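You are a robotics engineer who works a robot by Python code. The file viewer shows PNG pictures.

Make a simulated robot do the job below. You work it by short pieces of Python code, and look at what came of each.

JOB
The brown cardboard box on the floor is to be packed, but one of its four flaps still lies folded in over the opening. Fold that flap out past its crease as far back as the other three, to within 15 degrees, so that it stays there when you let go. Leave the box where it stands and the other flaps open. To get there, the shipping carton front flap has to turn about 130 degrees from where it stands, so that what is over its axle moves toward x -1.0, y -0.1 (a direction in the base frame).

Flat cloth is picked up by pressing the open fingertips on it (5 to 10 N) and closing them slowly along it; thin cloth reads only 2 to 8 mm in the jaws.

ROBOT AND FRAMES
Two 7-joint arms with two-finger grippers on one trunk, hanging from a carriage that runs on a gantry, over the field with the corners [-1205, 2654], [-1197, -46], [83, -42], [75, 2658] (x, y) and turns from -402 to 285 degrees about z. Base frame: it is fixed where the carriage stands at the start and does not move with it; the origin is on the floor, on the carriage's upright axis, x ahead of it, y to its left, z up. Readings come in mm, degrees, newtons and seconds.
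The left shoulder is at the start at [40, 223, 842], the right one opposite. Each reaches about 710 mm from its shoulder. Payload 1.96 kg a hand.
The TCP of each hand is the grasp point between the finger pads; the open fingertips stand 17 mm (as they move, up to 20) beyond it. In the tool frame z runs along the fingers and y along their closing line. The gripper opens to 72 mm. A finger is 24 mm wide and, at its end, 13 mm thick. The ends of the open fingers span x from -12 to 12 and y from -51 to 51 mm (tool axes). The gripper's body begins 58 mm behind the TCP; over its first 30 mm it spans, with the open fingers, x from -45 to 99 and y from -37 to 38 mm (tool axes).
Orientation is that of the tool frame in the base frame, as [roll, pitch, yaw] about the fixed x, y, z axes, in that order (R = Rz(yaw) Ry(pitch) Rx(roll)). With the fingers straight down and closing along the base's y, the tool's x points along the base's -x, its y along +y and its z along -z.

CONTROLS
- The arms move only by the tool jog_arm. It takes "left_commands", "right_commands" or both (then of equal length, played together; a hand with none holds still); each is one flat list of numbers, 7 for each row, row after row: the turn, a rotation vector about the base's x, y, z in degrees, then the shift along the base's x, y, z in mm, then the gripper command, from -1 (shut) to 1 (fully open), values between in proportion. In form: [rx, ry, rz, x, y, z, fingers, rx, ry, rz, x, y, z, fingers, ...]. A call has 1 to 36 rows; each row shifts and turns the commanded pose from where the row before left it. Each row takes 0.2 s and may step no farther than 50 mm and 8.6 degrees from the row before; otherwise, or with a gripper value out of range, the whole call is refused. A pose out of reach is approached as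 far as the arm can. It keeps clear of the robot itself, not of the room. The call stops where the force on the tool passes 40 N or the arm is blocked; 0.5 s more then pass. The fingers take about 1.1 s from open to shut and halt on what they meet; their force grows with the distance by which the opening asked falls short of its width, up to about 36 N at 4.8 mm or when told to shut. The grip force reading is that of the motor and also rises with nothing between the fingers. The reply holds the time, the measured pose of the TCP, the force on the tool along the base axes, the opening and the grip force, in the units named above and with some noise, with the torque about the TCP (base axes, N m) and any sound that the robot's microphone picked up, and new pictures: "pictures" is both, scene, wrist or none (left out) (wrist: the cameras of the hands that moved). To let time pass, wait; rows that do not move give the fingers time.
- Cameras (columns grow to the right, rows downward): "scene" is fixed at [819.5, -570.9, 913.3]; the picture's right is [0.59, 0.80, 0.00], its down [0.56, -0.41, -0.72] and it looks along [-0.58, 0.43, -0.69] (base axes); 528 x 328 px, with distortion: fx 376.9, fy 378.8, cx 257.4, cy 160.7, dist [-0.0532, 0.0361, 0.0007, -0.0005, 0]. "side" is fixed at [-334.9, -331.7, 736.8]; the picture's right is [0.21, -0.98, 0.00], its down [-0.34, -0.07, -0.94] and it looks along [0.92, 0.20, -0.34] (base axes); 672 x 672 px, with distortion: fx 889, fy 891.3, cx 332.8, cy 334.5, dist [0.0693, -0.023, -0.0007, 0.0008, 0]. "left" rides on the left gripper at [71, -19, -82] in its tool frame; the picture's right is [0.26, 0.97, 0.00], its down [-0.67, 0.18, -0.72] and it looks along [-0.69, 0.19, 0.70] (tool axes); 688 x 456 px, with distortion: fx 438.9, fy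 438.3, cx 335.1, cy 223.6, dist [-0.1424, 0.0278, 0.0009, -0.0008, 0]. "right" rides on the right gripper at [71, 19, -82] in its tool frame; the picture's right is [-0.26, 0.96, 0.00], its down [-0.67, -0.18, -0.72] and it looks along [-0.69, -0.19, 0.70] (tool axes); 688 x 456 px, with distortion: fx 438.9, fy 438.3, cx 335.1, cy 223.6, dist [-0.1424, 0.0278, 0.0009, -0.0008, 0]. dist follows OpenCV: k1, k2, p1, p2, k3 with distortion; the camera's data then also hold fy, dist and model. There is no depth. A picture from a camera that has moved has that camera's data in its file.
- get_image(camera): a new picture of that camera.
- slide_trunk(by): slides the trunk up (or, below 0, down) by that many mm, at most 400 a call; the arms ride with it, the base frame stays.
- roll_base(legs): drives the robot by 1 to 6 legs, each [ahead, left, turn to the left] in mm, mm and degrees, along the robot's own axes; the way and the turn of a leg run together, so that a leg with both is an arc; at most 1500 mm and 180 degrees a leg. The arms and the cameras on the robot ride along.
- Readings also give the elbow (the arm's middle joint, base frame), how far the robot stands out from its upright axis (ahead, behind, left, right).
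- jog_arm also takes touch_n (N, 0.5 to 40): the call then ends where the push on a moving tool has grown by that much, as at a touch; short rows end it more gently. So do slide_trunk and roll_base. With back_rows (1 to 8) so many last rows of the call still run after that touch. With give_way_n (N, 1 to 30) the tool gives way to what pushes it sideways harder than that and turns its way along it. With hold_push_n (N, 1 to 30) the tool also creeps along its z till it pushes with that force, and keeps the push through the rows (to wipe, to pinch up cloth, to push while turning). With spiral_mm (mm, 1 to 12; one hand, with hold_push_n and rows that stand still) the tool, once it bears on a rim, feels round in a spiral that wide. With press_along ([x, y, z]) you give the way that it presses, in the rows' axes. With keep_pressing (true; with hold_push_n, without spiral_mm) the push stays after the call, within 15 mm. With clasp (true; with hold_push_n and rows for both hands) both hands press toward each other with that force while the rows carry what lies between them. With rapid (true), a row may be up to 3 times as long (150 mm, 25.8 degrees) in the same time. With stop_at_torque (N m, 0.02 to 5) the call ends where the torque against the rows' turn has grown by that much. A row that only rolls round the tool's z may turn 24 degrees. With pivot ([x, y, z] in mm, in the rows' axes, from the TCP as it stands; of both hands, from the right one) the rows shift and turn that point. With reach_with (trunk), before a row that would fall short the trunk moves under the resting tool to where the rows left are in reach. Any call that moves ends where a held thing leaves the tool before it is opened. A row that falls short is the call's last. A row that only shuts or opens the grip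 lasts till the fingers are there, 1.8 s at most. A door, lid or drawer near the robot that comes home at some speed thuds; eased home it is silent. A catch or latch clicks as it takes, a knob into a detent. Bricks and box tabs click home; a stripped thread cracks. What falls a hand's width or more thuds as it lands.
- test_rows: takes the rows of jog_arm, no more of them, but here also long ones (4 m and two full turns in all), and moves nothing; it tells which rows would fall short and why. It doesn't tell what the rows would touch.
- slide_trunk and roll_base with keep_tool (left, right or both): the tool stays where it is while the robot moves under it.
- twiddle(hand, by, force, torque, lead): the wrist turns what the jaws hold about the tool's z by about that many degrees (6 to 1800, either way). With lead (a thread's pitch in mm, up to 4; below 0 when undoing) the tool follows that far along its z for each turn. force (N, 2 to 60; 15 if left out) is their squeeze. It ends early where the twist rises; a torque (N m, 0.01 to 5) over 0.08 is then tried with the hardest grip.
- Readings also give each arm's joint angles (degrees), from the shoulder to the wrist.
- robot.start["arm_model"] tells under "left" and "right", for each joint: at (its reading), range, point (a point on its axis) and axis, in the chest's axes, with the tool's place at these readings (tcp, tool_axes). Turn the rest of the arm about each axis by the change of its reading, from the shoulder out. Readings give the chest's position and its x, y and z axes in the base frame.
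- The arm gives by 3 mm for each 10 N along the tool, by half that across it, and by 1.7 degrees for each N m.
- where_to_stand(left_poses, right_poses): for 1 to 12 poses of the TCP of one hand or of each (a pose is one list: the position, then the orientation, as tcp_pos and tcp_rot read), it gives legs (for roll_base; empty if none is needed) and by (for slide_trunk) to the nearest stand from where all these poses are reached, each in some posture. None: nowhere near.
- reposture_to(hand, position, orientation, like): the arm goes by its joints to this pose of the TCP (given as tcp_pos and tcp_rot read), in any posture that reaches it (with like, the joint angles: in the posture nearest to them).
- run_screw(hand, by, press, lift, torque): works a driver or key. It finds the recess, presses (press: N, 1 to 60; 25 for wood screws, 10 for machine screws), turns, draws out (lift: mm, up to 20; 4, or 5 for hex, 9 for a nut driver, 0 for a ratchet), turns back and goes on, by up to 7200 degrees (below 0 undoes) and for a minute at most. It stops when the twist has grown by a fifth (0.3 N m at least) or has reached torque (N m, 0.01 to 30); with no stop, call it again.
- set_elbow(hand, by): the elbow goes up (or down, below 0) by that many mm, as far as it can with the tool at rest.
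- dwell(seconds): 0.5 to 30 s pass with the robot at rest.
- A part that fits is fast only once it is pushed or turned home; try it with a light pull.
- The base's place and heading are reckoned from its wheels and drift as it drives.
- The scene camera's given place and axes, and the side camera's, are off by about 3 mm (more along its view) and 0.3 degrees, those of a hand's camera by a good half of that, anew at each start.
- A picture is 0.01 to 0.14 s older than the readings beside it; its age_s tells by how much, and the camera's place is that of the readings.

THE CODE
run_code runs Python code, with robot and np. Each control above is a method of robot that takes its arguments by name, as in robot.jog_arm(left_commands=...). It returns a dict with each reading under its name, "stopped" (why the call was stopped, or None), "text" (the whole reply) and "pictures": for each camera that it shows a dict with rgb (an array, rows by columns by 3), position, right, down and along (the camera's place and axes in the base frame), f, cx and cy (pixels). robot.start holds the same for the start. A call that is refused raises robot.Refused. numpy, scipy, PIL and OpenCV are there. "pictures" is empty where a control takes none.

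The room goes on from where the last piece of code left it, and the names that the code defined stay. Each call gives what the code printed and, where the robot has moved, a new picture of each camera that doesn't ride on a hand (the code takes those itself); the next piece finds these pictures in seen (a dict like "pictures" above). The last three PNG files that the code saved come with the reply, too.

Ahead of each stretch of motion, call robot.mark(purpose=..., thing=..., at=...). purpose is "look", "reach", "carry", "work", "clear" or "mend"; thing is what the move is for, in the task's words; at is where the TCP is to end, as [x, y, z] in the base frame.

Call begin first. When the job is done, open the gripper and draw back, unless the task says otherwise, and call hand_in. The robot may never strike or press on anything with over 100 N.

Request:
begin()

```text
The code runs in /workdir/runs/start0.
time: 0.0
left_tcp_pos: [312.8, -1.7, 552.5]
left_tcp_rot: [179.9, -0.1, 179.9]
left_ft_force: [0.1, -0.2, 0.7]
left_torque: [0.03, -0.02, -0.02]
left_grip_width: 72.0
left_finger_force: 0.0
left_joint angles: [111.4, -7.9, 53.4, 101.2, 47.6, -13.9, 17.4]
left_elbow: [283.0, 164.0, 917.8]
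right_tcp_pos: [214.8, -298.1, 551.8]
right_tcp_rot: [179.9, 0.0, 180.0]
right_ft_force: [0.2, -0.6, 0.7]
right_torque: [0.0, 0.03, 0.02]
right_grip_width: 72.2
right_finger_force: 0.0
right_joint angles: [135.6, 17.6, -16.0, 142.6, 0.8, 9.7, -23.4]
right_elbow: [232.4, -310.4, 998.4]
trunk travel left (down, up): [-165.0, 675.0]
robot x, y, heading: [-1.9, -0.2, 0.2]
stands out: [357.0, 94.0, 280.0, 370.0]
chest position: [-0.2, 0.0, 841.9]
chest axes: [[1.0, 0.0, 0.0], [0.0, 1.0, 0.0], [0.0, 0.0, 1.0]]
at 0 s; pictures: scene, side
```

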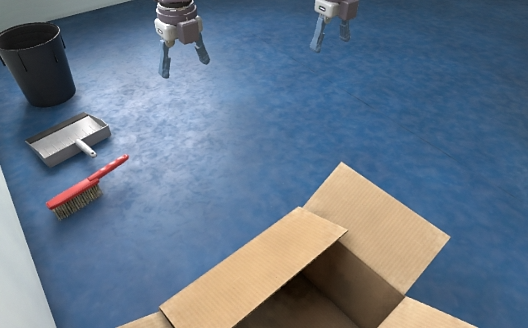

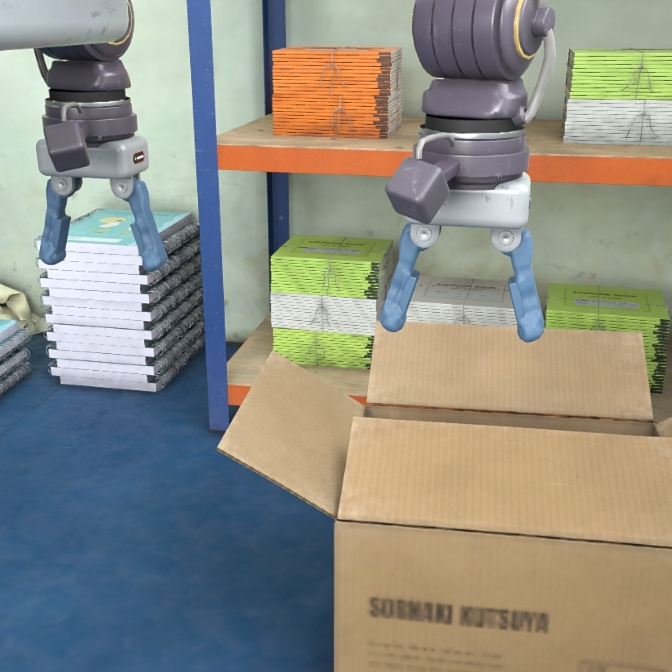

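```python
from PIL import Image
import cv2, json
print(robot.start.keys())
P={}
for c in ['scene','side','left','right']:
    r=robot.get_image(camera=c)
    p=r['pictures'][c]; P[c]=p
    print(c,{k:v for k,v in p.items() if k!='rgb'})
    im=Image.fromarray(p['rgb'])
    s=3 if c=='scene' else 2
    im.resize((im.width*s,im.height*s),Image.LANCZOS).save(f'{c}0.png')
print(robot.start['arm_model'])
```

```text
dict_keys(['stopped', 'text', 'time', 'left_tcp_pos', 'left_tcp_rot', 'left_ft_force', 'left_torque', 'left_grip_width', 'left_finger_force', 'left_joint angles', 'left_elbow', 'right_tcp_pos', 'right_tcp_rot', 'right_ft_force', 'right_torque', 'right_grip_width', 'right_finger_force', 'right_joint angles', 'right_elbow', 'trunk travel left (down, up)', 'robot x, y, heading', 'stands out', 'chest position', 'chest axes', 'pictures', 'arm_model'])
scene {'position': array([ 819.5, -570.9,  913.3]), 'right': array([0.5937, 0.8047, 0.    ]), 'down': array([ 0.5559, -0.4102, -0.723 ]), 'along': array([-0.5817,  0.4292, -0.6909]), 'f': 376.9, 'cx': 257.4, 'cy': 160.7, 'fy': 378.8, 'dist': array([-0.0532,  0.0361,  0.0007, -0.0005,  0.    ]), 'model': 'radial', 'age_s': 0.036}
side {'position': array([-334.9, -331.7,  736.8]), 'right': array([ 0.2135, -0.9769,  0.    ]), 'down': array([-0.337 , -0.0736, -0.9386]), 'along': array([ 0.917 ,  0.2004, -0.3449]), 'f': 889.0, 'cx': 332.8, 'cy': 334.5, 'fy': 891.3, 'dist': array([ 0.0693, -0.023 , -0.0007,  0.0008,  0.    ]), 'model': 'radial', 'age_s': 0.095}
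left {'position': array([241.7, -20.4, 635.4]), 'right': array([-0.263 ,  0.9648,  0.0014]), 'down': array([0.6748, 0.183 , 0.7149]), 'along': array([ 0.6895,  0.189 , -0.6992]), 'f': 438.9, 'cx': 335.1, 'cy': 223.6, 'fy': 438.3, 'dist': array([-0.1424,  0.0278,  0.0009, -0.0008,  0.    ]), 'model': 'radial', 'age_s': 0.044}
right {'position': array([ 145.1, -279.5,  634.2]), 'right': array([ 2.631e-01,  9.648e-01, -9.000e-04]), 'down': array([ 0.6739, -0.1831,  0.7157]), 'along': array([ 0.6904, -0.1889, -0.6983]), 'f': 438.9, 'cx': 335.1, 'cy': 223.6, 'fy': 438.3, 'dist': array([-0.1424,  0.0278,  0.0009, -0.0008,  0.    ]), 'model': 'radial', 'age_s': 0.028}
{'left': {'at': [111.44, -7.94, 53.38, 101.18, 47.6, -13.86, 17.35], 'range': [[-66.0, 170.0], [-23.0, 147.0], [-147.0, 147.0], [2.0, 144.0], [-84.0, 84.0], [-115.0, 115.0], [-172.0, 172.0]], 'point': [[40.0, 157.9, 0.0], [40.0, 222.7, 0.0], [112.1, 211.9, 28.3], [283.4, 164.6, 77.8], [295.7, 3.0, -49.1], [311.5, -2.0, -116.5], [311.5, -2.0, -171.5]], 'axis': [[0.0, -1.0, 0.0], [-0.3654, 0.0, 0.9308], [-0.9219, 0.1381, -0.3619], [0.37, 0.5908, -0.717], [0.9267, -0.2896, 0.2395], [-0.2983, -0.9545, -0.0001], [0.0, -0.0001, 1.0]], 'slides': [False, False, False, False, False, False, False], 'tcp': [311.5, -2.0, -289.5], 'tool_axes': [[-1.0, 0.0, 0.0], [0.0, 1.0, 0.0001], [0.0, 0.0001, -1.0]]}, 'right': {'at': [135.62, 17.56, -16.01, 142.62, 0.84, 9.67, -23.42], 'range': [[-66.0, 170.0], [-23.0, 147.0], [-147.0, 147.0], [2.0, 144.0], [-84.0, 84.0], [-115.0, 115.0], [-172.0, 172.0]], 'point': [[40.0, -157.9, 0.0], [40.0, -222.7, 0.0], [92.1, -246.3, 53.3], [231.2, -308.6, 157.3], [226.1, -303.1, -48.5], [215.4, -298.5, -116.9], [215.4, -298.5, -171.9]], 'axis': [[0.0, -1.0, 0.0], [0.7147, 0.0, -0.6995], [0.6669, -0.3017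, 0.6814], [0.3999, 0.9164, 0.0143], [-0.9045, 0.3921, 0.1678], [-0.3977, -0.9175, 0.0], [0.0001, -0.0001, -1.0]], 'slides': [False, False, False, False, False, False, False], 'tcp': [215.5, -298.5, -289.9], 'tool_axes': [[-1.0, 0.0002, -0.0001], [0.0002, 1.0, -0.0001], [0.0001, -0.0001, -1.0]]}}
at 0 s; pictures: side0.png, left0.png, right0.png
```

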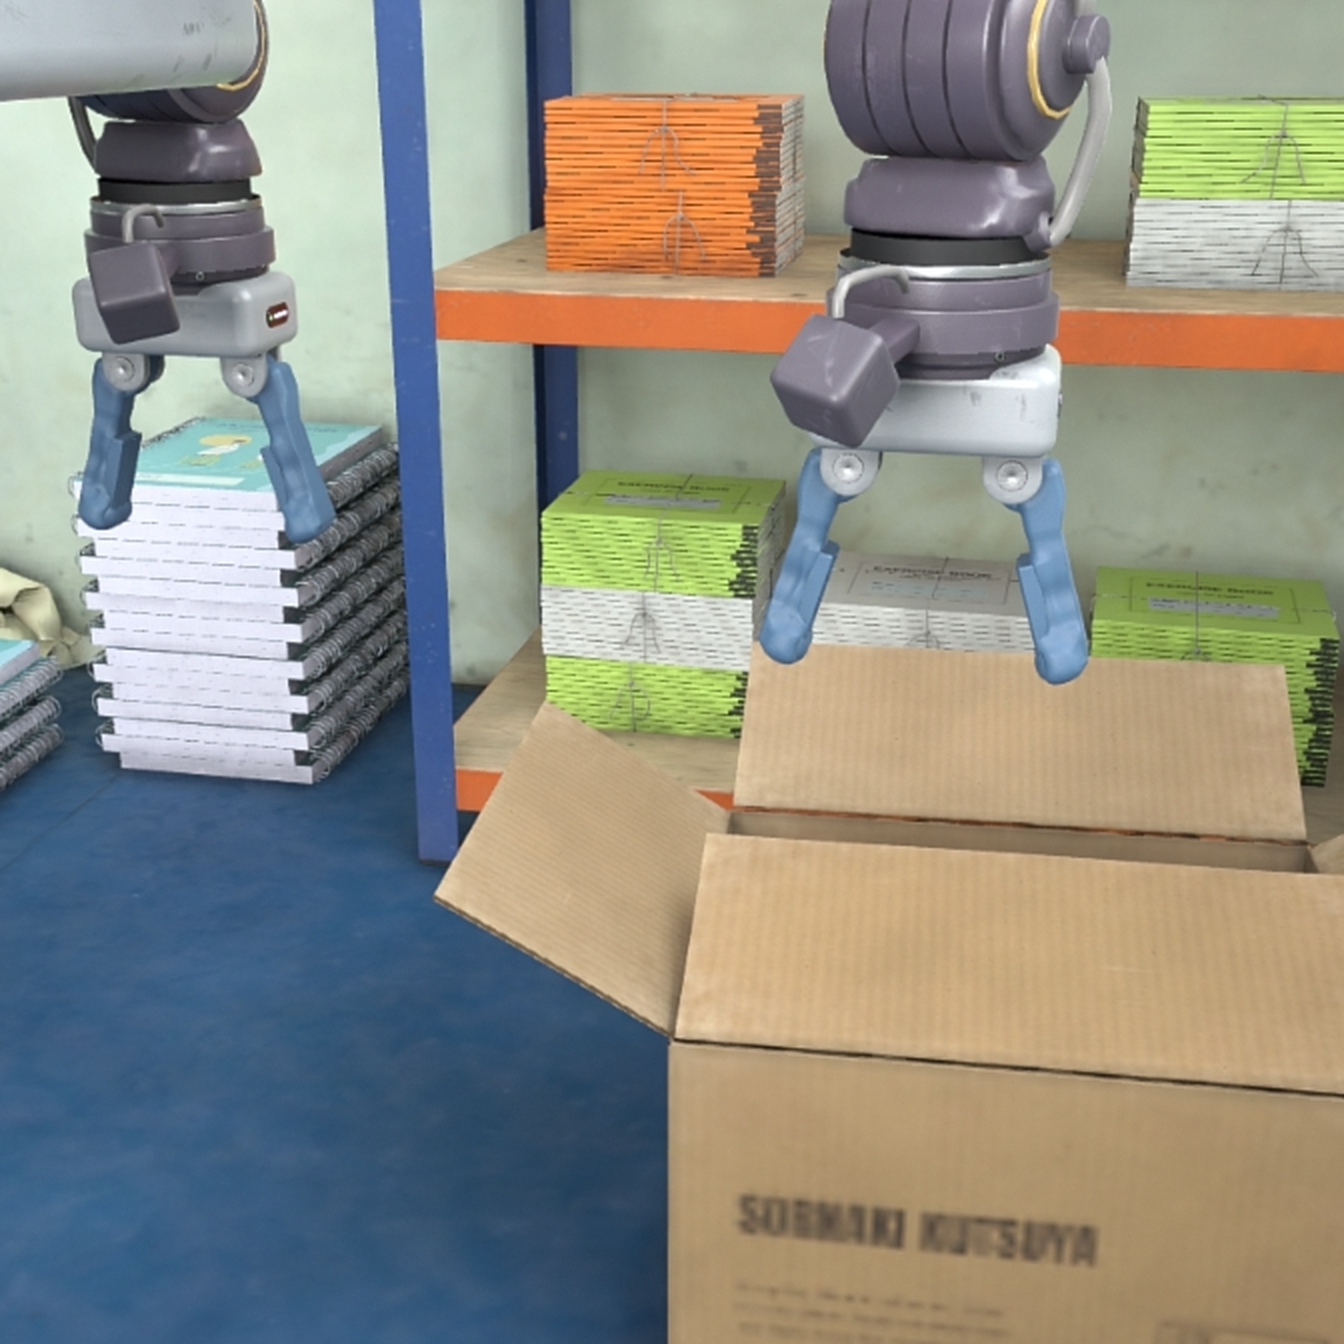

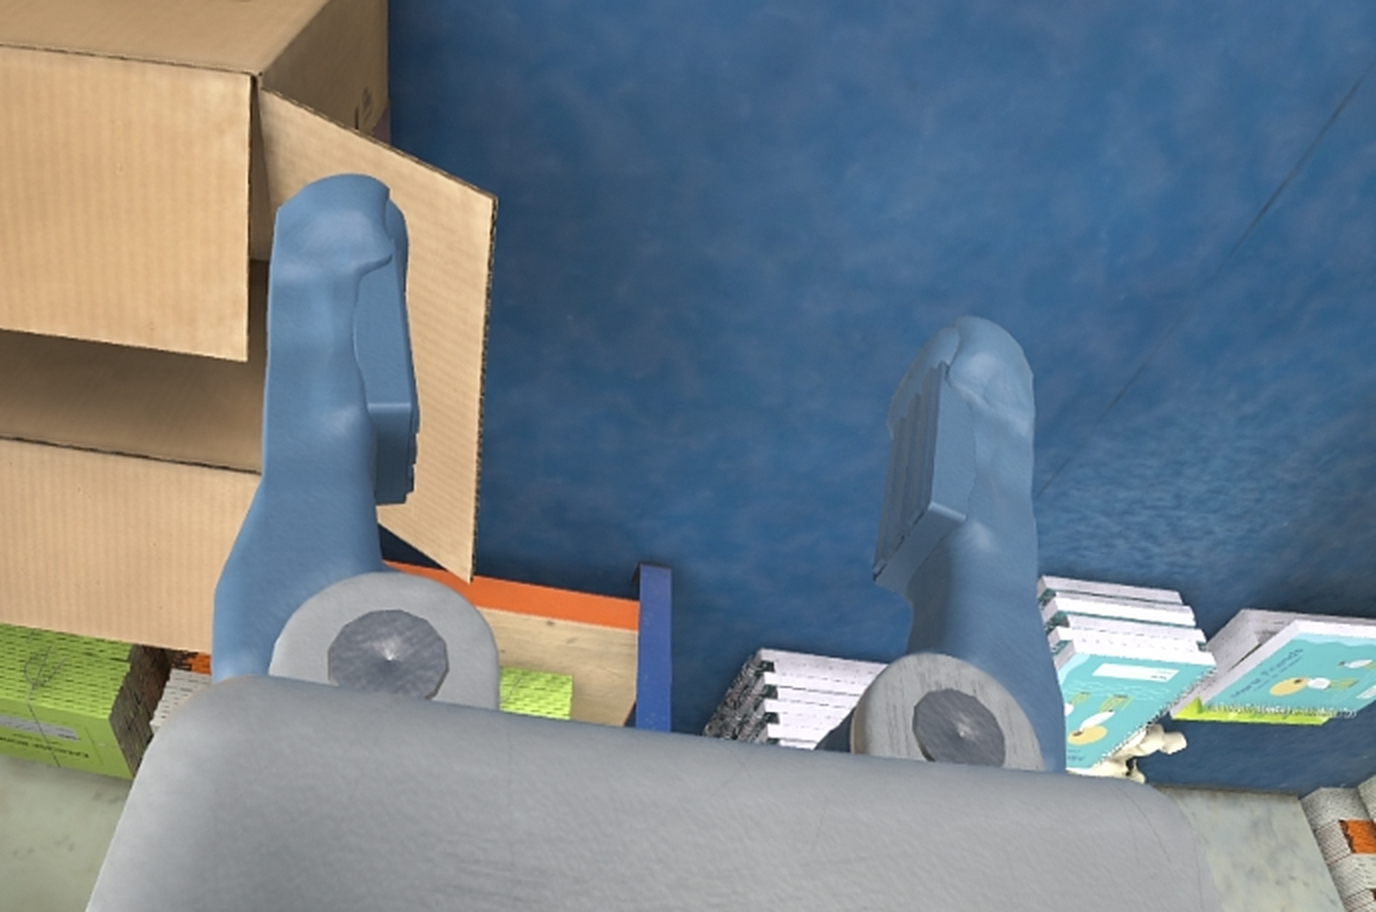

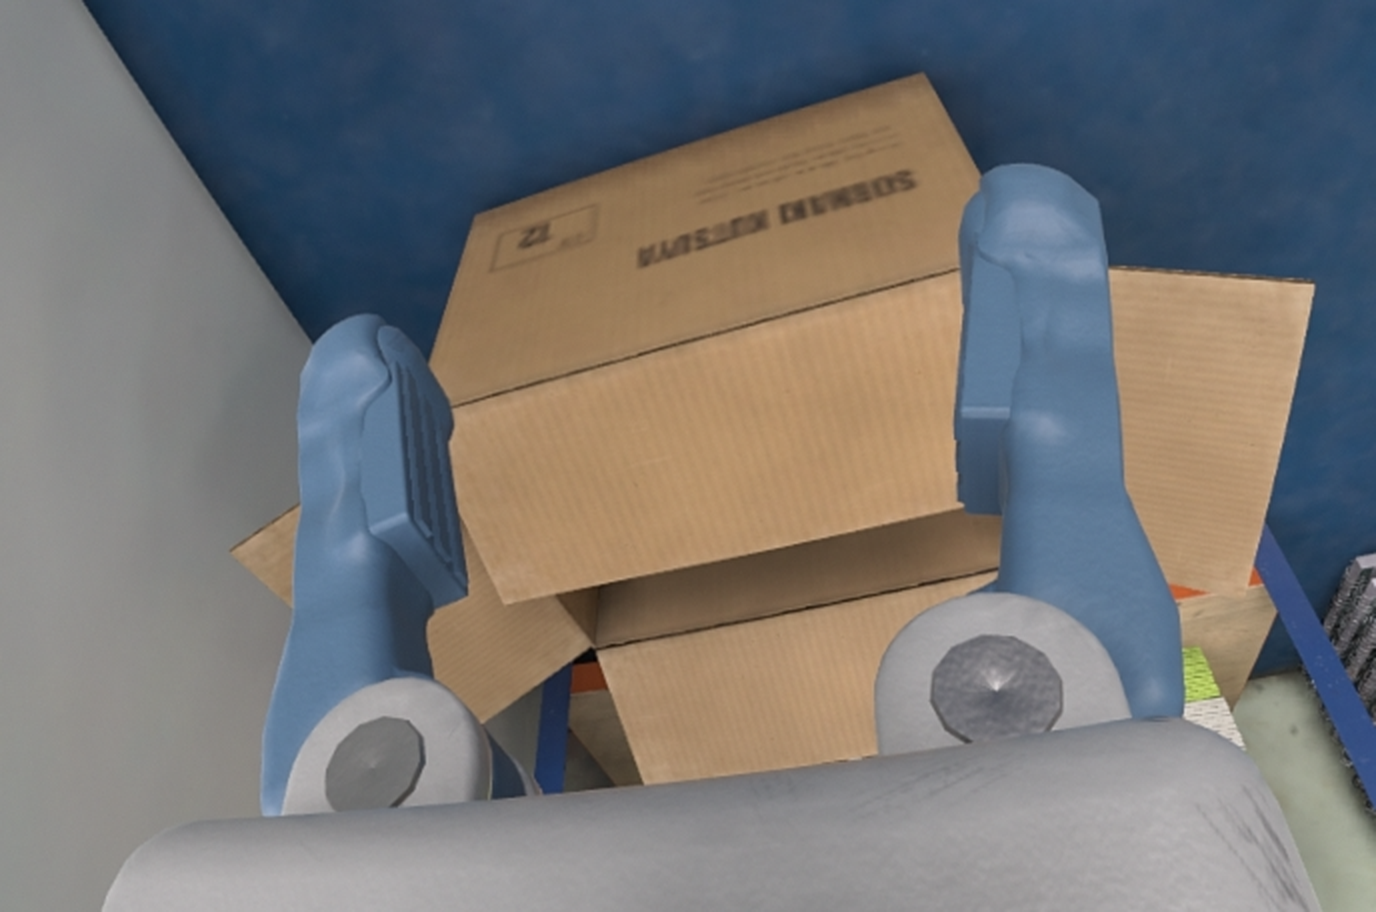

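View /workdir/runs/start0/scene0.png

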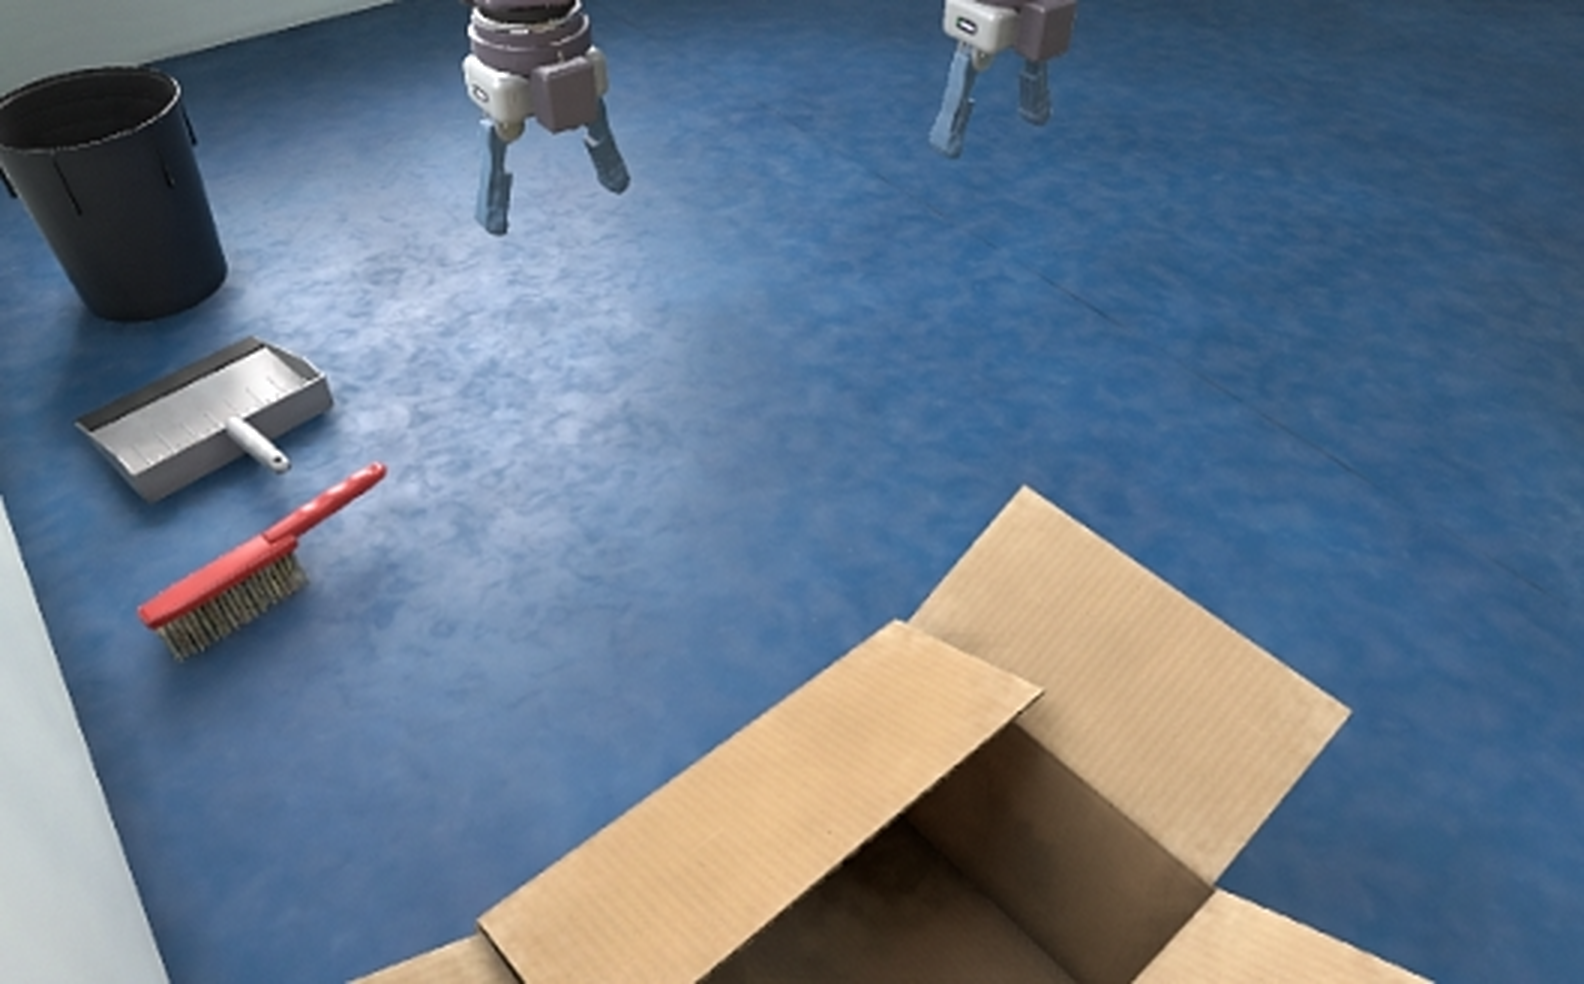

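```python
def ray(p,uv):
    K=np.array([[p['f'],0,p['cx']],[0,p['fy'],p['cy']],[0,0,1.]])
    n=cv2.undistortPointsIter(np.array([[uv]],float),K,np.array(p['dist']),None,None,(3,100,1e-9))[0,0]
    d=n[0]*np.array(p['right'])+n[1]*np.array(p['down'])+np.array(p['along'])
    return np.array(p['position'],float),d/np.linalg.norm(d)
def proj(p,X):
    X=np.atleast_2d(X)-p['position']
    c=np.stack([X@p['right'],X@p['down'],X@p['along']],1)
    K=np.array([[p['f'],0,p['cx']],[0,p['fy'],p['cy']],[0,0,1.]])
    return cv2.projectPoints(c,np.zeros(3),np.zeros(3),K,np.array(p['dist']))[0][:,0]
S={'scene':3,'side':2,'left':2,'right':2}
def un(c,uv): return (np.array(uv,float)+.5)/S[c]-.5
def tri(obs,PP=None):
    PP=PP or P
    A=np.zeros((3,3));b=np.zeros(3)
    for c,uv in obs.items():
        o,d=ray(PP[c],un(c,uv)); M=np.eye(3)-np.outer(d,d);A+=M;b+=M@o
    X=np.linalg.solve(A,b)
    return X,{c:np.round(proj(PP[c],X)[0]-un(c,uv),1).tolist() for c,uv in obs.items()}
def onz(c,uv,z,PP=None):
    o,d=ray((PP or P)[c],un(c,uv)); return o+d*(z-o[2])/d[2]
O={'A':dict(scene=(897,620),side=(675,1039),left=(252,74)),
'B':dict(scene=(1044,691),side=(708,833),left=(247,361)),
'E':dict(scene=(1024,485),side=(435,898),left=(496,198),right=(1314,283)),
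'F':dict(scene=(1351,711),side=(546,702),left=(471,581),right=(1247,593)),
'G':dict(scene=(1214,888),side=(730,811)),
'H':dict(side=(1308,843),right=(596,648))}
X={}
for k,o in O.items():
    X[k],e=tri(o);print(k,X[k].round(1),e)
print('C',onz('scene',(479,920),X['A'][2]))
print('D',onz('right',(505,603),X['B'][2]))
print('floor',onz('right',(923,72),0),onz('right',(475,214),0))
print('wall',onz('right',(100,0),0),onz('right',(310,340),0),onz('scene',(0,495),0),onz('scene',(168,980),0))
```

```text
A [ 436.  -167.8  246.8] {'scene': [1.2, 0.0], 'side': [-0.0, 0.2], 'left': [-2.2, -2.1]}
B [ 568.9 -158.8  298.1] {'scene': [1.5, -0.5], 'side': [0.1, 1.2], 'left': [-2.3, -0.9]}
E [432.9 -43.5 314.9] {'scene': [1.1, -0.0], 'side': [0.2, -0.1], 'left': [-2.2, -2.8], 'right': [0.9, 0.1]}
F [704.1 -23.6 315. ] {'scene': [0.7, -0.7], 'side': [-0.6, 1.5], 'left': [-0.5, -0.7], 'right': [-0.7, 1.4]}
G [ 716.3 -147.   244.5] {'scene': [1.0, -0.8], 'side': [1.5, 1.0]}
H [ 737.7 -505.6  250.4] {'side': [-0.2, 0.1], 'right': [-0.1, 0.2]}
C [ 461.34631237 -530.48957397  246.77568264]
D [ 593.43228439 -518.38313731  298.13524533]
floor [ 436.65497349 -166.12154761    0.        ] [ 4.63332698e+02 -5.33942598e+02 -1.13686838e-13]
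wall [ 2.12495176e+02 -7.28088253e+02  1.13686838e-13] [ 542.74912468 -740.21920926    0.        ] [-473.45726544 -746.63341329    0.        ] [ 225.96912401 -742.93482132    0.        ]
at 0 s; pictures: none, as the robot has not moved
```

```python
from scipy.optimize import least_squares
from scipy.spatial.transform import Rotation as Ro
Z=np.array([0,0,1.])
def model(q):
    x,y,yaw,W,D,H,L,tf,tl,tb,tr,g=q
    u=np.array([np.cos(np.radians(yaw)),np.sin(np.radians(yaw)),0]);v=np.cross(Z,u)
    o=np.array([x,y,H]);c=lambda t:np.cos(np.radians(t));s=lambda t:np.sin(np.radians(t))
    m={}
    m['A']=o-g*v;m['C']=o-(W-g)*v
    df=L*(c(tf)*u+s(tf)*Z);m['B']=m['A']+df;m['D']=m['C']+df
    dl=L*(-c(tl)*v+s(tl)*Z);m['E']=o+g*u+dl;m['F']=o+(D-g)*u+dl
    m['G']=o+D*u;m['H']=o+D*u-W*v
    db=L*(-c(tb)*u+s(tb)*Z);m['I']=m['G']-g*v+db;m['J']=m['H']+g*v+db
    dr=L*(c(tr)*v+s(tr)*Z);m['K']=o-W*v+g*u+dr;m['L']=o-W*v+(D-g)*u+dr
    m['M']=o-H*Z;m['N']=o-W*v-H*Z
    return m
O.update(C=dict(scene=(479,920)),D=dict(right=(505,603)),I=dict(side=(755,643)),J=dict(side=(1283,665)),K=dict(right=(231,550)),L=dict(right=(484,722)),M=dict(right=(923,72)),N=dict(right=(475,214)))
def res(q):
    m=model(q);return np.concatenate([proj(P[c],m[k])[0]-un(c,uv) for k,o in O.items() for c,uv in o.items()])
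f=least_squares(res,[436,-166,4,368,280,247,141,21,151,151,151,3]);Q=f.x
print(Q.round(1),np.abs(f.fun).max(),f.fun.std())
U=np.array([np.cos(np.radians(Q[2])),np.sin(np.radians(Q[2])),0]);V=np.cross(Z,U)
def toolR(phi):
    a=np.cos(np.radians(phi))*U+np.sin(np.radians(phi))*Z
    z=-a;y=V;return np.stack([np.cross(y,z),y,z],1)
def pose(uu,ww,phi,s=120):
    p=X['A']-s*V+uu*U+ww*Z
    return list(map(float,p))+list(map(float,Ro.from_matrix(toolR(phi)).as_euler('xyz',degrees=True)))
for s in (120,180):
    ps=[pose(170,70,55,s),pose(131,15,55,s),pose(80,100,55,s),pose(15,125,65,s),pose(-95,75,85,s),pose(-110,-20,95,s)]
    print(robot.where_to_stand(right_poses=ps)['text'])
```

```text
[ 438.7 -164.1    4.3  365.3  281.   245.1  138.8   23.   150.1  146.1
  152.6    3.3] 13.917622246135977 2.700207178716109
legs: None
by: None
legs: None
by: None
at 0 s; pictures: scene, side
```

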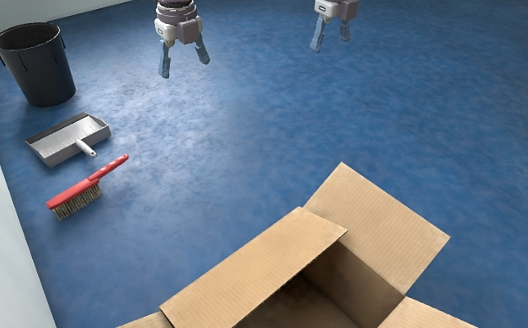

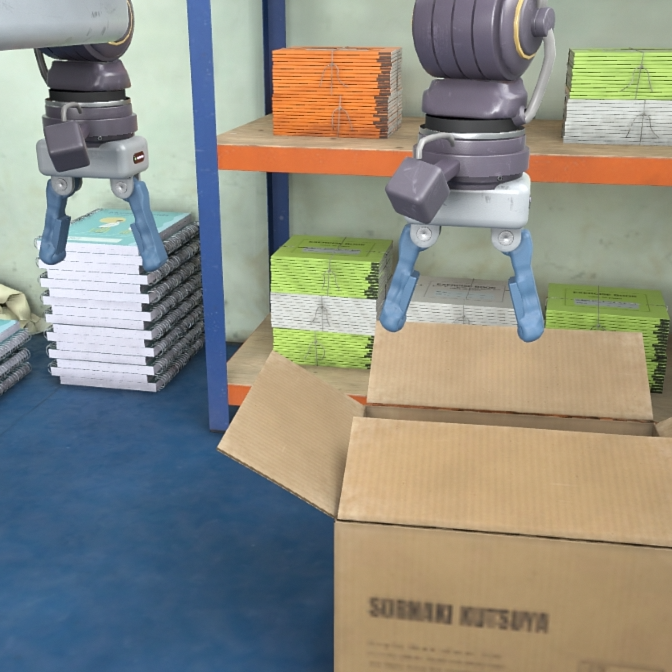

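```python
m=model(Q)
for k,o in O.items():
    print(k,{c:(proj(P[c],m[k])[0]-un(c,uv)).round(1).tolist() for c,uv in o.items()})
O.pop('L')
f=least_squares(res,Q);Q=f.x
print(Q.round(1),np.abs(f.fun).max(),f.fun.std())
AM=robot.start['arm_model']
def fk(h,q,stand):
    a=AM[h];R=np.eye(3);t=np.zeros(3);pts=[]
    for i in range(7):
        p=np.array(a['point'][i]);ax=np.array(a['axis'][i])
        pts.append(R@p+t)
        Ri=Ro.from_rotvec(ax/np.linalg.norm(ax)*np.radians(q[i]-a['at'][i])).as_matrix()
        t=t+R@(p-Ri@p);R=R@Ri
    Rb=Ro.from_euler('z',stand[2],degrees=True).as_matrix();tb=np.array([stand[0],stand[1],stand[3]])
    return Rb@(R@np.array(a['tcp'])+t)+tb,Rb@R@np.array(a['tool_axes']).T,np.array(pts)@Rb.T+tb
def ik(h,p,R,stand,q0):
    lo,hi=np.array(AM[h]['range']).T
    def r(q):
        pp,RR,_=fk(h,q,stand)
        return np.r_[pp-p,200*Ro.from_matrix(RR@R.T).as_rotvec(),0.02*(q-q0)]
    f=least_squares(r,np.clip(q0,lo+3.1,hi-3.1),bounds=(lo+3,hi-3))
    return f.x,np.linalg.norm(f.fun[:6])
for st in ([75,-35,30,680],[75,-35,45,680],[75,-35,60,680]):
    q=np.array(AM['right']['at']);print(st)
    for a in [(170,70,55),(131,15,55),(80,100,55),(15,125,65),(-95,75,85),(-110,-20,95)]:
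        q,e=ik('right',np.array(pose(*a)[:3]),toolR(a[2]),st,q);print(a,q.round(),round(e,1),fk('right',q,st)[2][3].round())
for a in [(170,70,55),(131,15,55),(135,15,65),(140,15,75),(80,100,55),(15,125,65),(-95,75,85),(-110,-20,95)]:
    print(a,robot.where_to_stand(right_poses=[pose(*a)])['text'])
```

```text
A {'scene': [2.1, 1.2], 'side': [0.2, 0.0], 'left': [-1.0, 0.2]}
B {'scene': [1.0, -2.0], 'side': [-1.2, 1.1], 'left': [-1.8, -1.8]}
E {'scene': [0.9, 0.2], 'side': [0.4, 0.6], 'left': [-2.5, -3.4], 'right': [0.2, -0.4]}
F {'scene': [1.8, 0.2], 'side': [-0.5, 1.4], 'left': [-0.1, -0.1], 'right': [-0.9, 1.8]}
G {'scene': [3.6, -1.2], 'side': [-1.3, -0.5]}
H {'side': [-0.3, 1.0], 'right': [1.0, 0.2]}
C {'scene': [4.0, 0.8]}
D {'right': [1.9, 0.5]}
I {'side': [-2.1, -0.5]}
J {'side': [-0.1, 0.6]}
K {'right': [3.1, -2.8]}
L {'right': [-13.9, 7.5]}
M {'right': [1.5, 1.0]}
N {'right': [3.8, 0.7]}
[ 438.3 -164.8    4.1  365.8  279.8  245.6  140.5   22.1  150.3  147.1
  150.4    3.2] 2.9094833214837195 1.232980594722734
[75, -35, 30, 680]
(170, 70, 55) [ 68.  34.   6.  12.   0. -93. -10.] 4.8 [ 459. -236.  575.]
(131, 15, 55) [ 66.  34.   8.  22.  -0. -83. -10.] 0.0 [ 455. -237.  565.]
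(80, 100, 55) [108.  34. -14.  78.   6. -61. -16.] 0.0 [ 479. -234.  718.]
(15, 125, 65) [128.  33. -26. 109.   5. -36. -18.] 0.0 [ 455. -248.  790.]
(-95, 75, 85) [124.  47. -34. 136.  -4.  19. -31.] 0.0 [ 452. -307.  755.]
(-110, -20, 95) [ 83.  53.  -9. 121. -21.  38. -38.] 0.0 [ 456. -314.  633.]
[75, -35, 45, 680]
(170, 70, 55) [ 86.  54.  -5.  45.   1. -76. -17.] 0.1 [ 516. -208.  641.]
(131, 15, 55) [ 76.  54.   2.  49.  -1. -67. -15.] 0.0 [ 510. -212.  616.]
(80, 100, 55) [117.  50. -33.  87.  -0. -54. -19.] 0.0 [ 515. -205.  731.]
(15, 125, 65) [133.  43. -51. 115.  -7. -30. -22.] 0.0 [ 496. -202.  789.]
(-95, 75, 85) [130.  63. -63. 136. -23.  21. -47.] 0.0 [ 491. -278.  733.]
(-110, -20, 95) [136.  94. -60. 119. -23.  34. -64.] 0.0 [ 428. -361.  639.]
[75, -35, 60, 680]
(170, 70, 55) [ 90.  74. -12.  52.  -0. -71. -22.] 0.1 [ 539. -180.  653.]
(131, 15, 55) [ 66.  74.   9.  54.  -5. -62. -18.] 0.0 [ 533. -184.  623.]
(80, 100, 55) [111.  61. -57.  87. -35. -48.  -7.] 0.0 [ 547. -140.  704.]
(15, 125, 65) [114.  53. -72. 113. -42. -23. -19.] 0.0 [ 546. -112.  728.]
(-95, 75, 85) [113.  79. -72. 130. -49.  19. -54.] 0.0 [ 526. -222.  681.]
(-110, -20, 95) [124. 106. -67. 112. -43.  29. -63.] 0.0 [ 463. -296.  617.]
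(170, 70, 55) legs: None
by: None
(131, 15, 55) legs: None
by: None
(135, 15, 65) legs: [[80.2, -42.2, 0.0], [0.0, 0.0, 60.0]]
by: -100.0
(140, 15, 75) legs: [[80.2, -42.2, 0.0], [0.0, 0.0, 60.0]]
by: -100.0
(80, 100, 55) legs: [[80.2, -42.2, 0.0], [0.0, 0.0, 60.0]]
by: -100.0
(15, 125, 65) legs: [[80.0, -0.9, 0.0], [0.0, 0.0, 15.0]]
by: -100.0
(-95, 75, 85) legs: []
by: -100.0
(-110, -20, 95) legs: [[80.0, -0.9, 0.0]]
by: -100.0
at 0 s; pictures: scene, side
```

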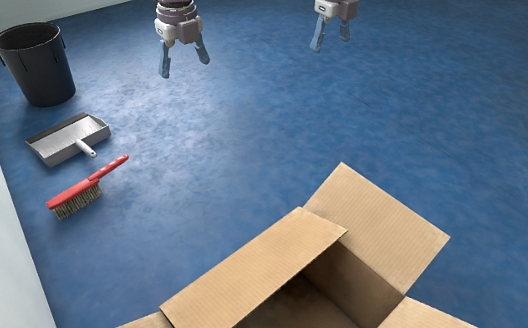

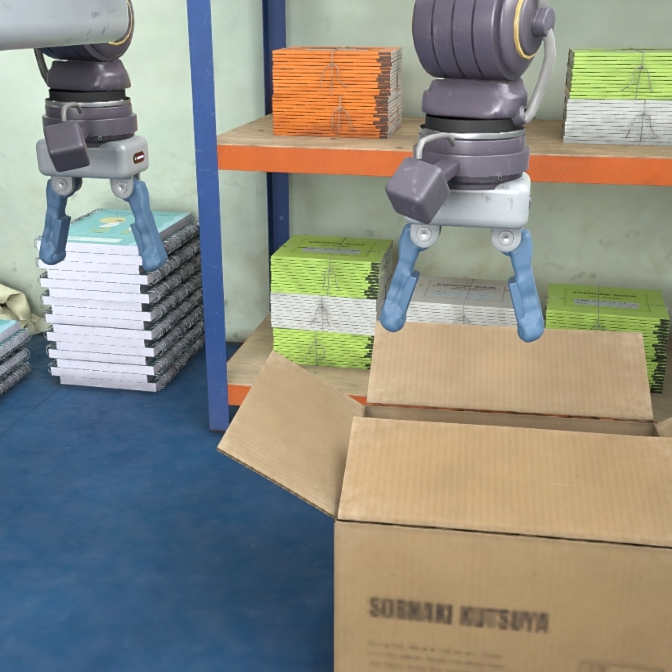

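```python
U=np.array([np.cos(np.radians(Q[2])),np.sin(np.radians(Q[2])),0]);V=np.cross(Z,U)
robot.mark(purpose="reach",thing="front flap of the cardboard box",at=pose(131,15,55,130)[:3])
r=robot.roll_base(legs=[[58,-62,45]]);print(r['text'])
if not r['stopped']:
    r=robot.slide_trunk(by=-155);print(r['text'])
    p=robot.get_image(camera='right')['pictures']['right']
    Image.fromarray(p['rgb']).resize((1376,912),Image.LANCZOS).save('r1.png');PR1=p
```

```text
time: 2.7
left_tcp_pos: [297.1, 182.9, 552.7]
left_tcp_rot: [179.9, -0.1, -135.2]
left_ft_force: [0.2, 0.0, -0.1]
left_torque: [-0.01, -0.02, 0.02]
left_grip_width: 72.0
left_finger_force: 0.0
left_joint angles: [111.4, -7.9, 53.4, 101.2, 47.6, -13.9, 17.4]
left_elbow: [160.0, 283.3, 920.5]
right_tcp_pos: [437.7, -93.8, 553.1]
right_tcp_rot: [180.0, 0.0, -135.2]
right_ft_force: [-0.5, 0.1, 0.4]
right_torque: [0.02, 0.03, -0.02]
right_grip_width: 72.2
right_finger_force: 0.0
right_joint angles: [135.6, 17.6, -16.0, 142.6, 0.8, 9.7, -23.4]
right_elbow: [459.9, -90.9, 1000.8]
trunk travel left (down, up): [-165.0, 675.0]
robot x, y, heading: [71.8, -31.8, 45.0]
stands out: [357.0, 94.0, 280.0, 370.0]
chest position: [75.3, -35.0, 842.0]
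chest axes: [[0.71, 0.7042, 0.0002], [-0.7042, 0.71, 0.0001], [0.0, -0.0002, 1.0]]
time: 5.2
left_tcp_pos: [298.1, 184.0, 398.4]
left_tcp_rot: [179.9, -0.1, -135.2]
left_ft_force: [0.6, -0.1, -0.7]
left_torque: [0.04, 0.0, 0.03]
left_grip_width: 72.0
left_finger_force: 0.2
left_joint angles: [111.7, -8.0, 53.3, 101.3, 47.4, -14.0, 17.5]
left_elbow: [160.9, 282.8, 769.1]
right_tcp_pos: [439.3, -94.1, 398.6]
right_tcp_rot: [180.0, 0.0, -135.2]
right_ft_force: [-0.6, 0.8, -1.0]
right_torque: [0.0, 0.01, -0.01]
right_grip_width: 72.2
right_finger_force: 0.0
right_joint angles: [135.9, 17.4, -16.2, 142.8, 0.8, 9.5, -23.5]
right_elbow: [455.2, -89.2, 844.6]
trunk travel left (down, up): [-10.0, 830.0]
robot x, y, heading: [71.9, -31.8, 45.0]
stands out: [357.0, 94.0, 280.0, 369.0]
chest position: [76.0, -35.1, 686.0]
chest axes: [[0.7097, 0.7045, 0.0002], [-0.7045, 0.7097, -0.0001], [-0.0002, -0.0001, 1.0]]
at 5 s; pictures: scene, side, r1.png
```

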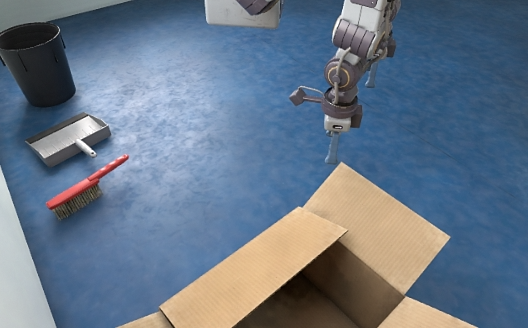

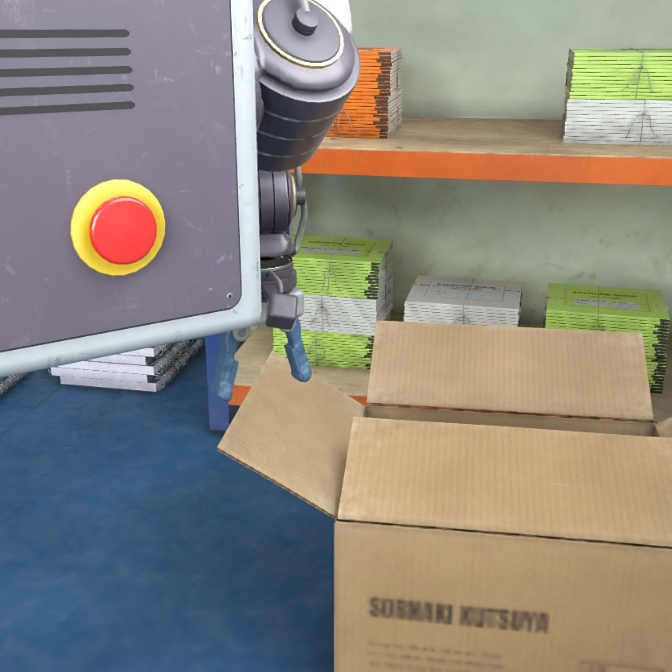

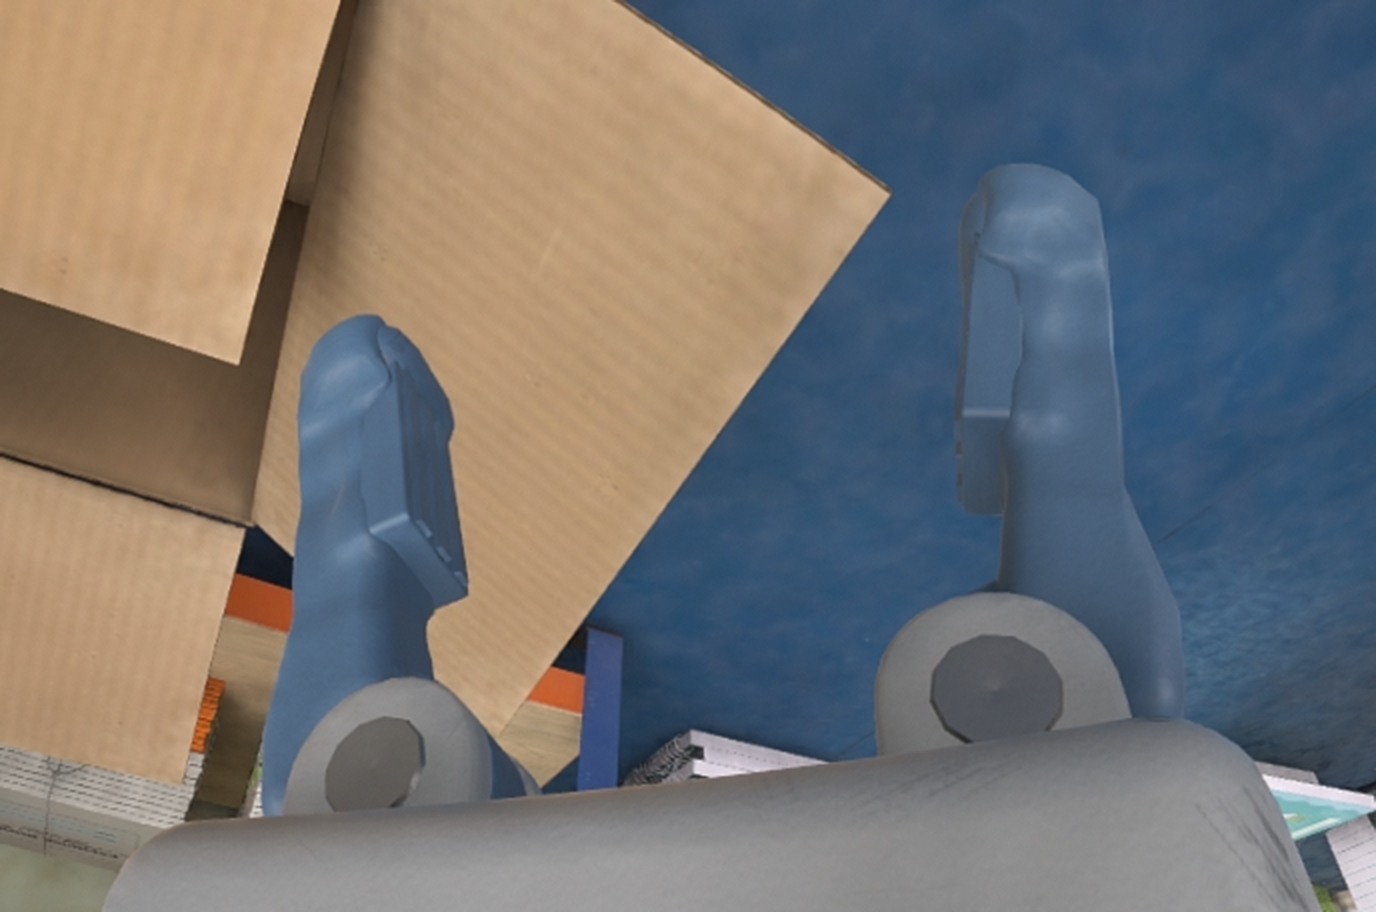

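```python
m=model(Q)
for k,uv in dict(B=(238,365),E=(891,192),I=(183,783)).items():
    print(k,proj(PR1,m[k])[0]-un('right',uv), onz('right',uv,m[k][2],{'right':PR1}).round(1), m[k].round(1))
print('I',tri(dict(side=(755,643),right=(183,783)),{'side':P['side'],'right':PR1}))
from scipy.spatial.transform import Slerp
SS=135
def W(uu,ww,s=SS): return X['A']-s*V+uu*U+ww*Z
def cur(r): return np.array(r['right_tcp_pos']),Ro.from_euler('xyz',r['right_tcp_rot'],degrees=True).as_matrix()
def rows(p0,path,g):
    out=[];p,R=p0
    for i,(p1,R1) in enumerate(path):
        out+=list(np.degrees(Ro.from_matrix(R1@R.T).as_rotvec()))+list(p1-p)+[g[i] if hasattr(g,'__len__') else g]
        p,R=p1,R1
    return [float(x) for x in out]
e2=lambda t:np.array([np.cos(np.radians(t)),np.sin(np.radians(t))])
def arc(th):
    phi=np.interp(th,[21,100,150,200,240],[55,55,66,88,112])
    if th<=55:
        t=142.5*e2(th)-np.interp(th,[21,55],[22,14])*e2(phi)-12*e2(phi+90)
    else:
        c=np.interp(th,[55,150,240],[121.5,117,115])*e2(th)-12*e2(th+90);t=c+7*e2(phi)
    return W(*t),toolR(phi)
p0,R0=cur(r)
pe=W(137.6,21)
ctrl=[p0,p0+np.array([90,-100,0]),W(*(np.array([137.6,21])+120*e2(55))),pe]
sl=Slerp([0,1],Ro.from_matrix([R0,toolR(55)]))
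ts=[.04,.11,.2,.29,.38,.47,.56,.65,.73,.81,.88,.94,.98,1]
app=[((1-t)**3*ctrl[0]+3*t*(1-t)**2*ctrl[1]+3*t*t*(1-t)*ctrl[2]+t**3*ctrl[3],sl(min(1,t/.81)).as_matrix()) for t in ts]
for p,R in app:
    d=p-X['A'];print(np.round([d@U,-d@V,d[2]]), round((X['B']-SS*V-p)@toolR(55)[:,0],1))
ra=rows((p0,R0),app,-1)
a=np.array(ra).reshape(-1,7);print(np.linalg.norm(a[:,:3],axis=1).round(1),np.linalg.norm(a[:,3:6],axis=1).round())
print(robot.test_rows(right_commands=rows((p0,R0),app+[arc(t) for t in range(25,236,10)],-1))['text'])
```

```text
B [ 1.97440513 -0.56035667] [ 569.4 -159.5  298.5] [ 568.4 -158.5  298.5]
E [2.19789179 0.6147878 ] [432.9 -43.8 315.1] [432.7 -42.8 315.1]
I [-1.17640631  1.079282  ] [ 831.5 -138.4  322. ] [ 835.2 -139.2  322. ]
I (array([ 844.47106359, -138.64689216,  317.89771888]), {'side': [-0.0, 0.2], 'right': [-0.1, 0.4]})
[ 19. -61. 152.] -151.4
[ 37. -39. 151.] -135.9
[ 60. -11. 148.] -114.9
[ 83.  16. 143.] -93.3
[105.  41. 136.] -71.6
[124.  64. 127.] -50.7
[140.  84. 115.] -31.2
[152. 102. 101.] -13.8
[157. 115.  87.] -0.6
[158. 125.  70.] 9.8
[155. 131.  54.] 16.4
[148. 134.  38.] 19.8
[142. 135.  27.] 20.9
[138. 135.  21.] 21.0
[2.6 4.6 5.9 5.9 5.9 5.9 5.9 5.9 5.2 5.2 0.  0.  0.  0. ] [16. 29. 36. 35. 34. 31. 28. 25. 20. 20. 18. 17. 13.  7.]
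every row is in reach
at 5 s; pictures: scene, side
```

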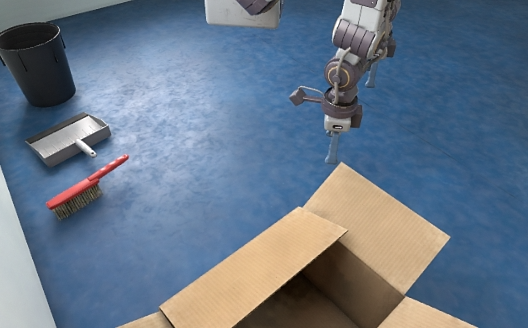

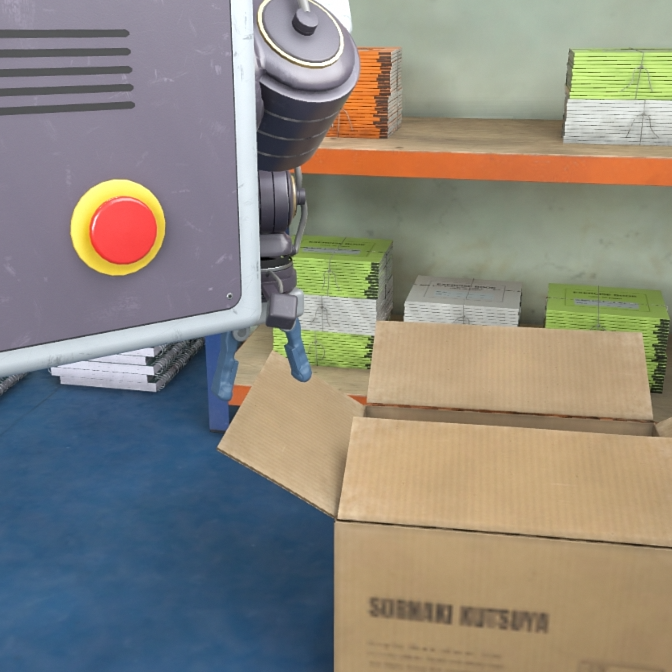

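```python
ctrl[2]=W(*(np.array([137.6,21])+135*e2(45)))
app=[((1-t)**3*ctrl[0]+3*t*(1-t)**2*ctrl[1]+3*t*t*(1-t)*ctrl[2]+t**3*ctrl[3],sl(min(1,t/.81)).as_matrix()) for t in ts]
for p,R in app[7:]:
    d=p-X['A'];print(np.round([d@U,-d@V,d[2]]), round((X['B']-SS*V-p)@toolR(55)[:,0],1))
ra=rows((p0,R0),app,-1)
t=robot.test_rows(right_commands=ra)['text'];print(t)
def snap(name):
    p=robot.get_image(camera='right')['pictures']['right']
    Image.fromarray(p['rgb']).resize((1376,912),Image.LANCZOS).save(name);return p
if 'every row' in t:
    robot.mark(purpose="reach",thing="front flap of the cardboard box",at=[float(x) for x in pe])
    r=robot.jog_arm(right_commands=ra);print(r['text'],pe);PR2=snap('r2.png')
```

```text
[163. 102. 100.] -3.4
[169. 115.  86.] 9.5
[168. 125.  69.] 18.6
[162. 131.  53.] 22.9
[152. 134.  38.] 23.5
[143. 135.  27.] 22.2
[138. 135.  21.] 21.0
every row is in reach
time: 8.6
left_tcp_pos: [297.8, 183.8, 397.9]
left_tcp_rot: [179.9, -0.1, -135.2]
left_ft_force: [0.5, 0.2, -0.5]
left_torque: [0.01, -0.02, -0.01]
left_grip_width: 72.0
left_finger_force: 0.2
left_joint angles: [111.7, -8.0, 53.3, 101.3, 47.4, -14.0, 17.5]
left_elbow: [159.9, 283.7, 765.8]
right_tcp_pos: [581.9, -293.0, 266.1]
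right_tcp_rot: [179.9, -35.0, -175.8]
right_ft_force: [0.2, 1.2, 0.3]
right_torque: [0.01, -0.03, -0.01]
right_grip_width: 0.1
right_finger_force: 34.2
right_joint angles: [69.7, 55.0, 5.5, 41.7, -4.2, -70.4, -13.7]
right_elbow: [502.0, -222.6, 608.7]
right joints allow a turn about the tool's z of: [230.0, -190.0]
trunk travel left (down, up): [-10.0, 830.0]
robot x, y, heading: [71.9, -31.8, 45.0]
stands out: [357.0, 94.0, 280.0, 663.0]
chest position: [75.8, -35.2, 685.9]
chest axes: [[0.7097, 0.7045, 0.0], [-0.7045, 0.7097, 0.0], [0.0, 0.0, 1.0]] [ 583.01035436 -292.5167436   267.77568264]
at 9 s; pictures: scene, side, r2.png
```

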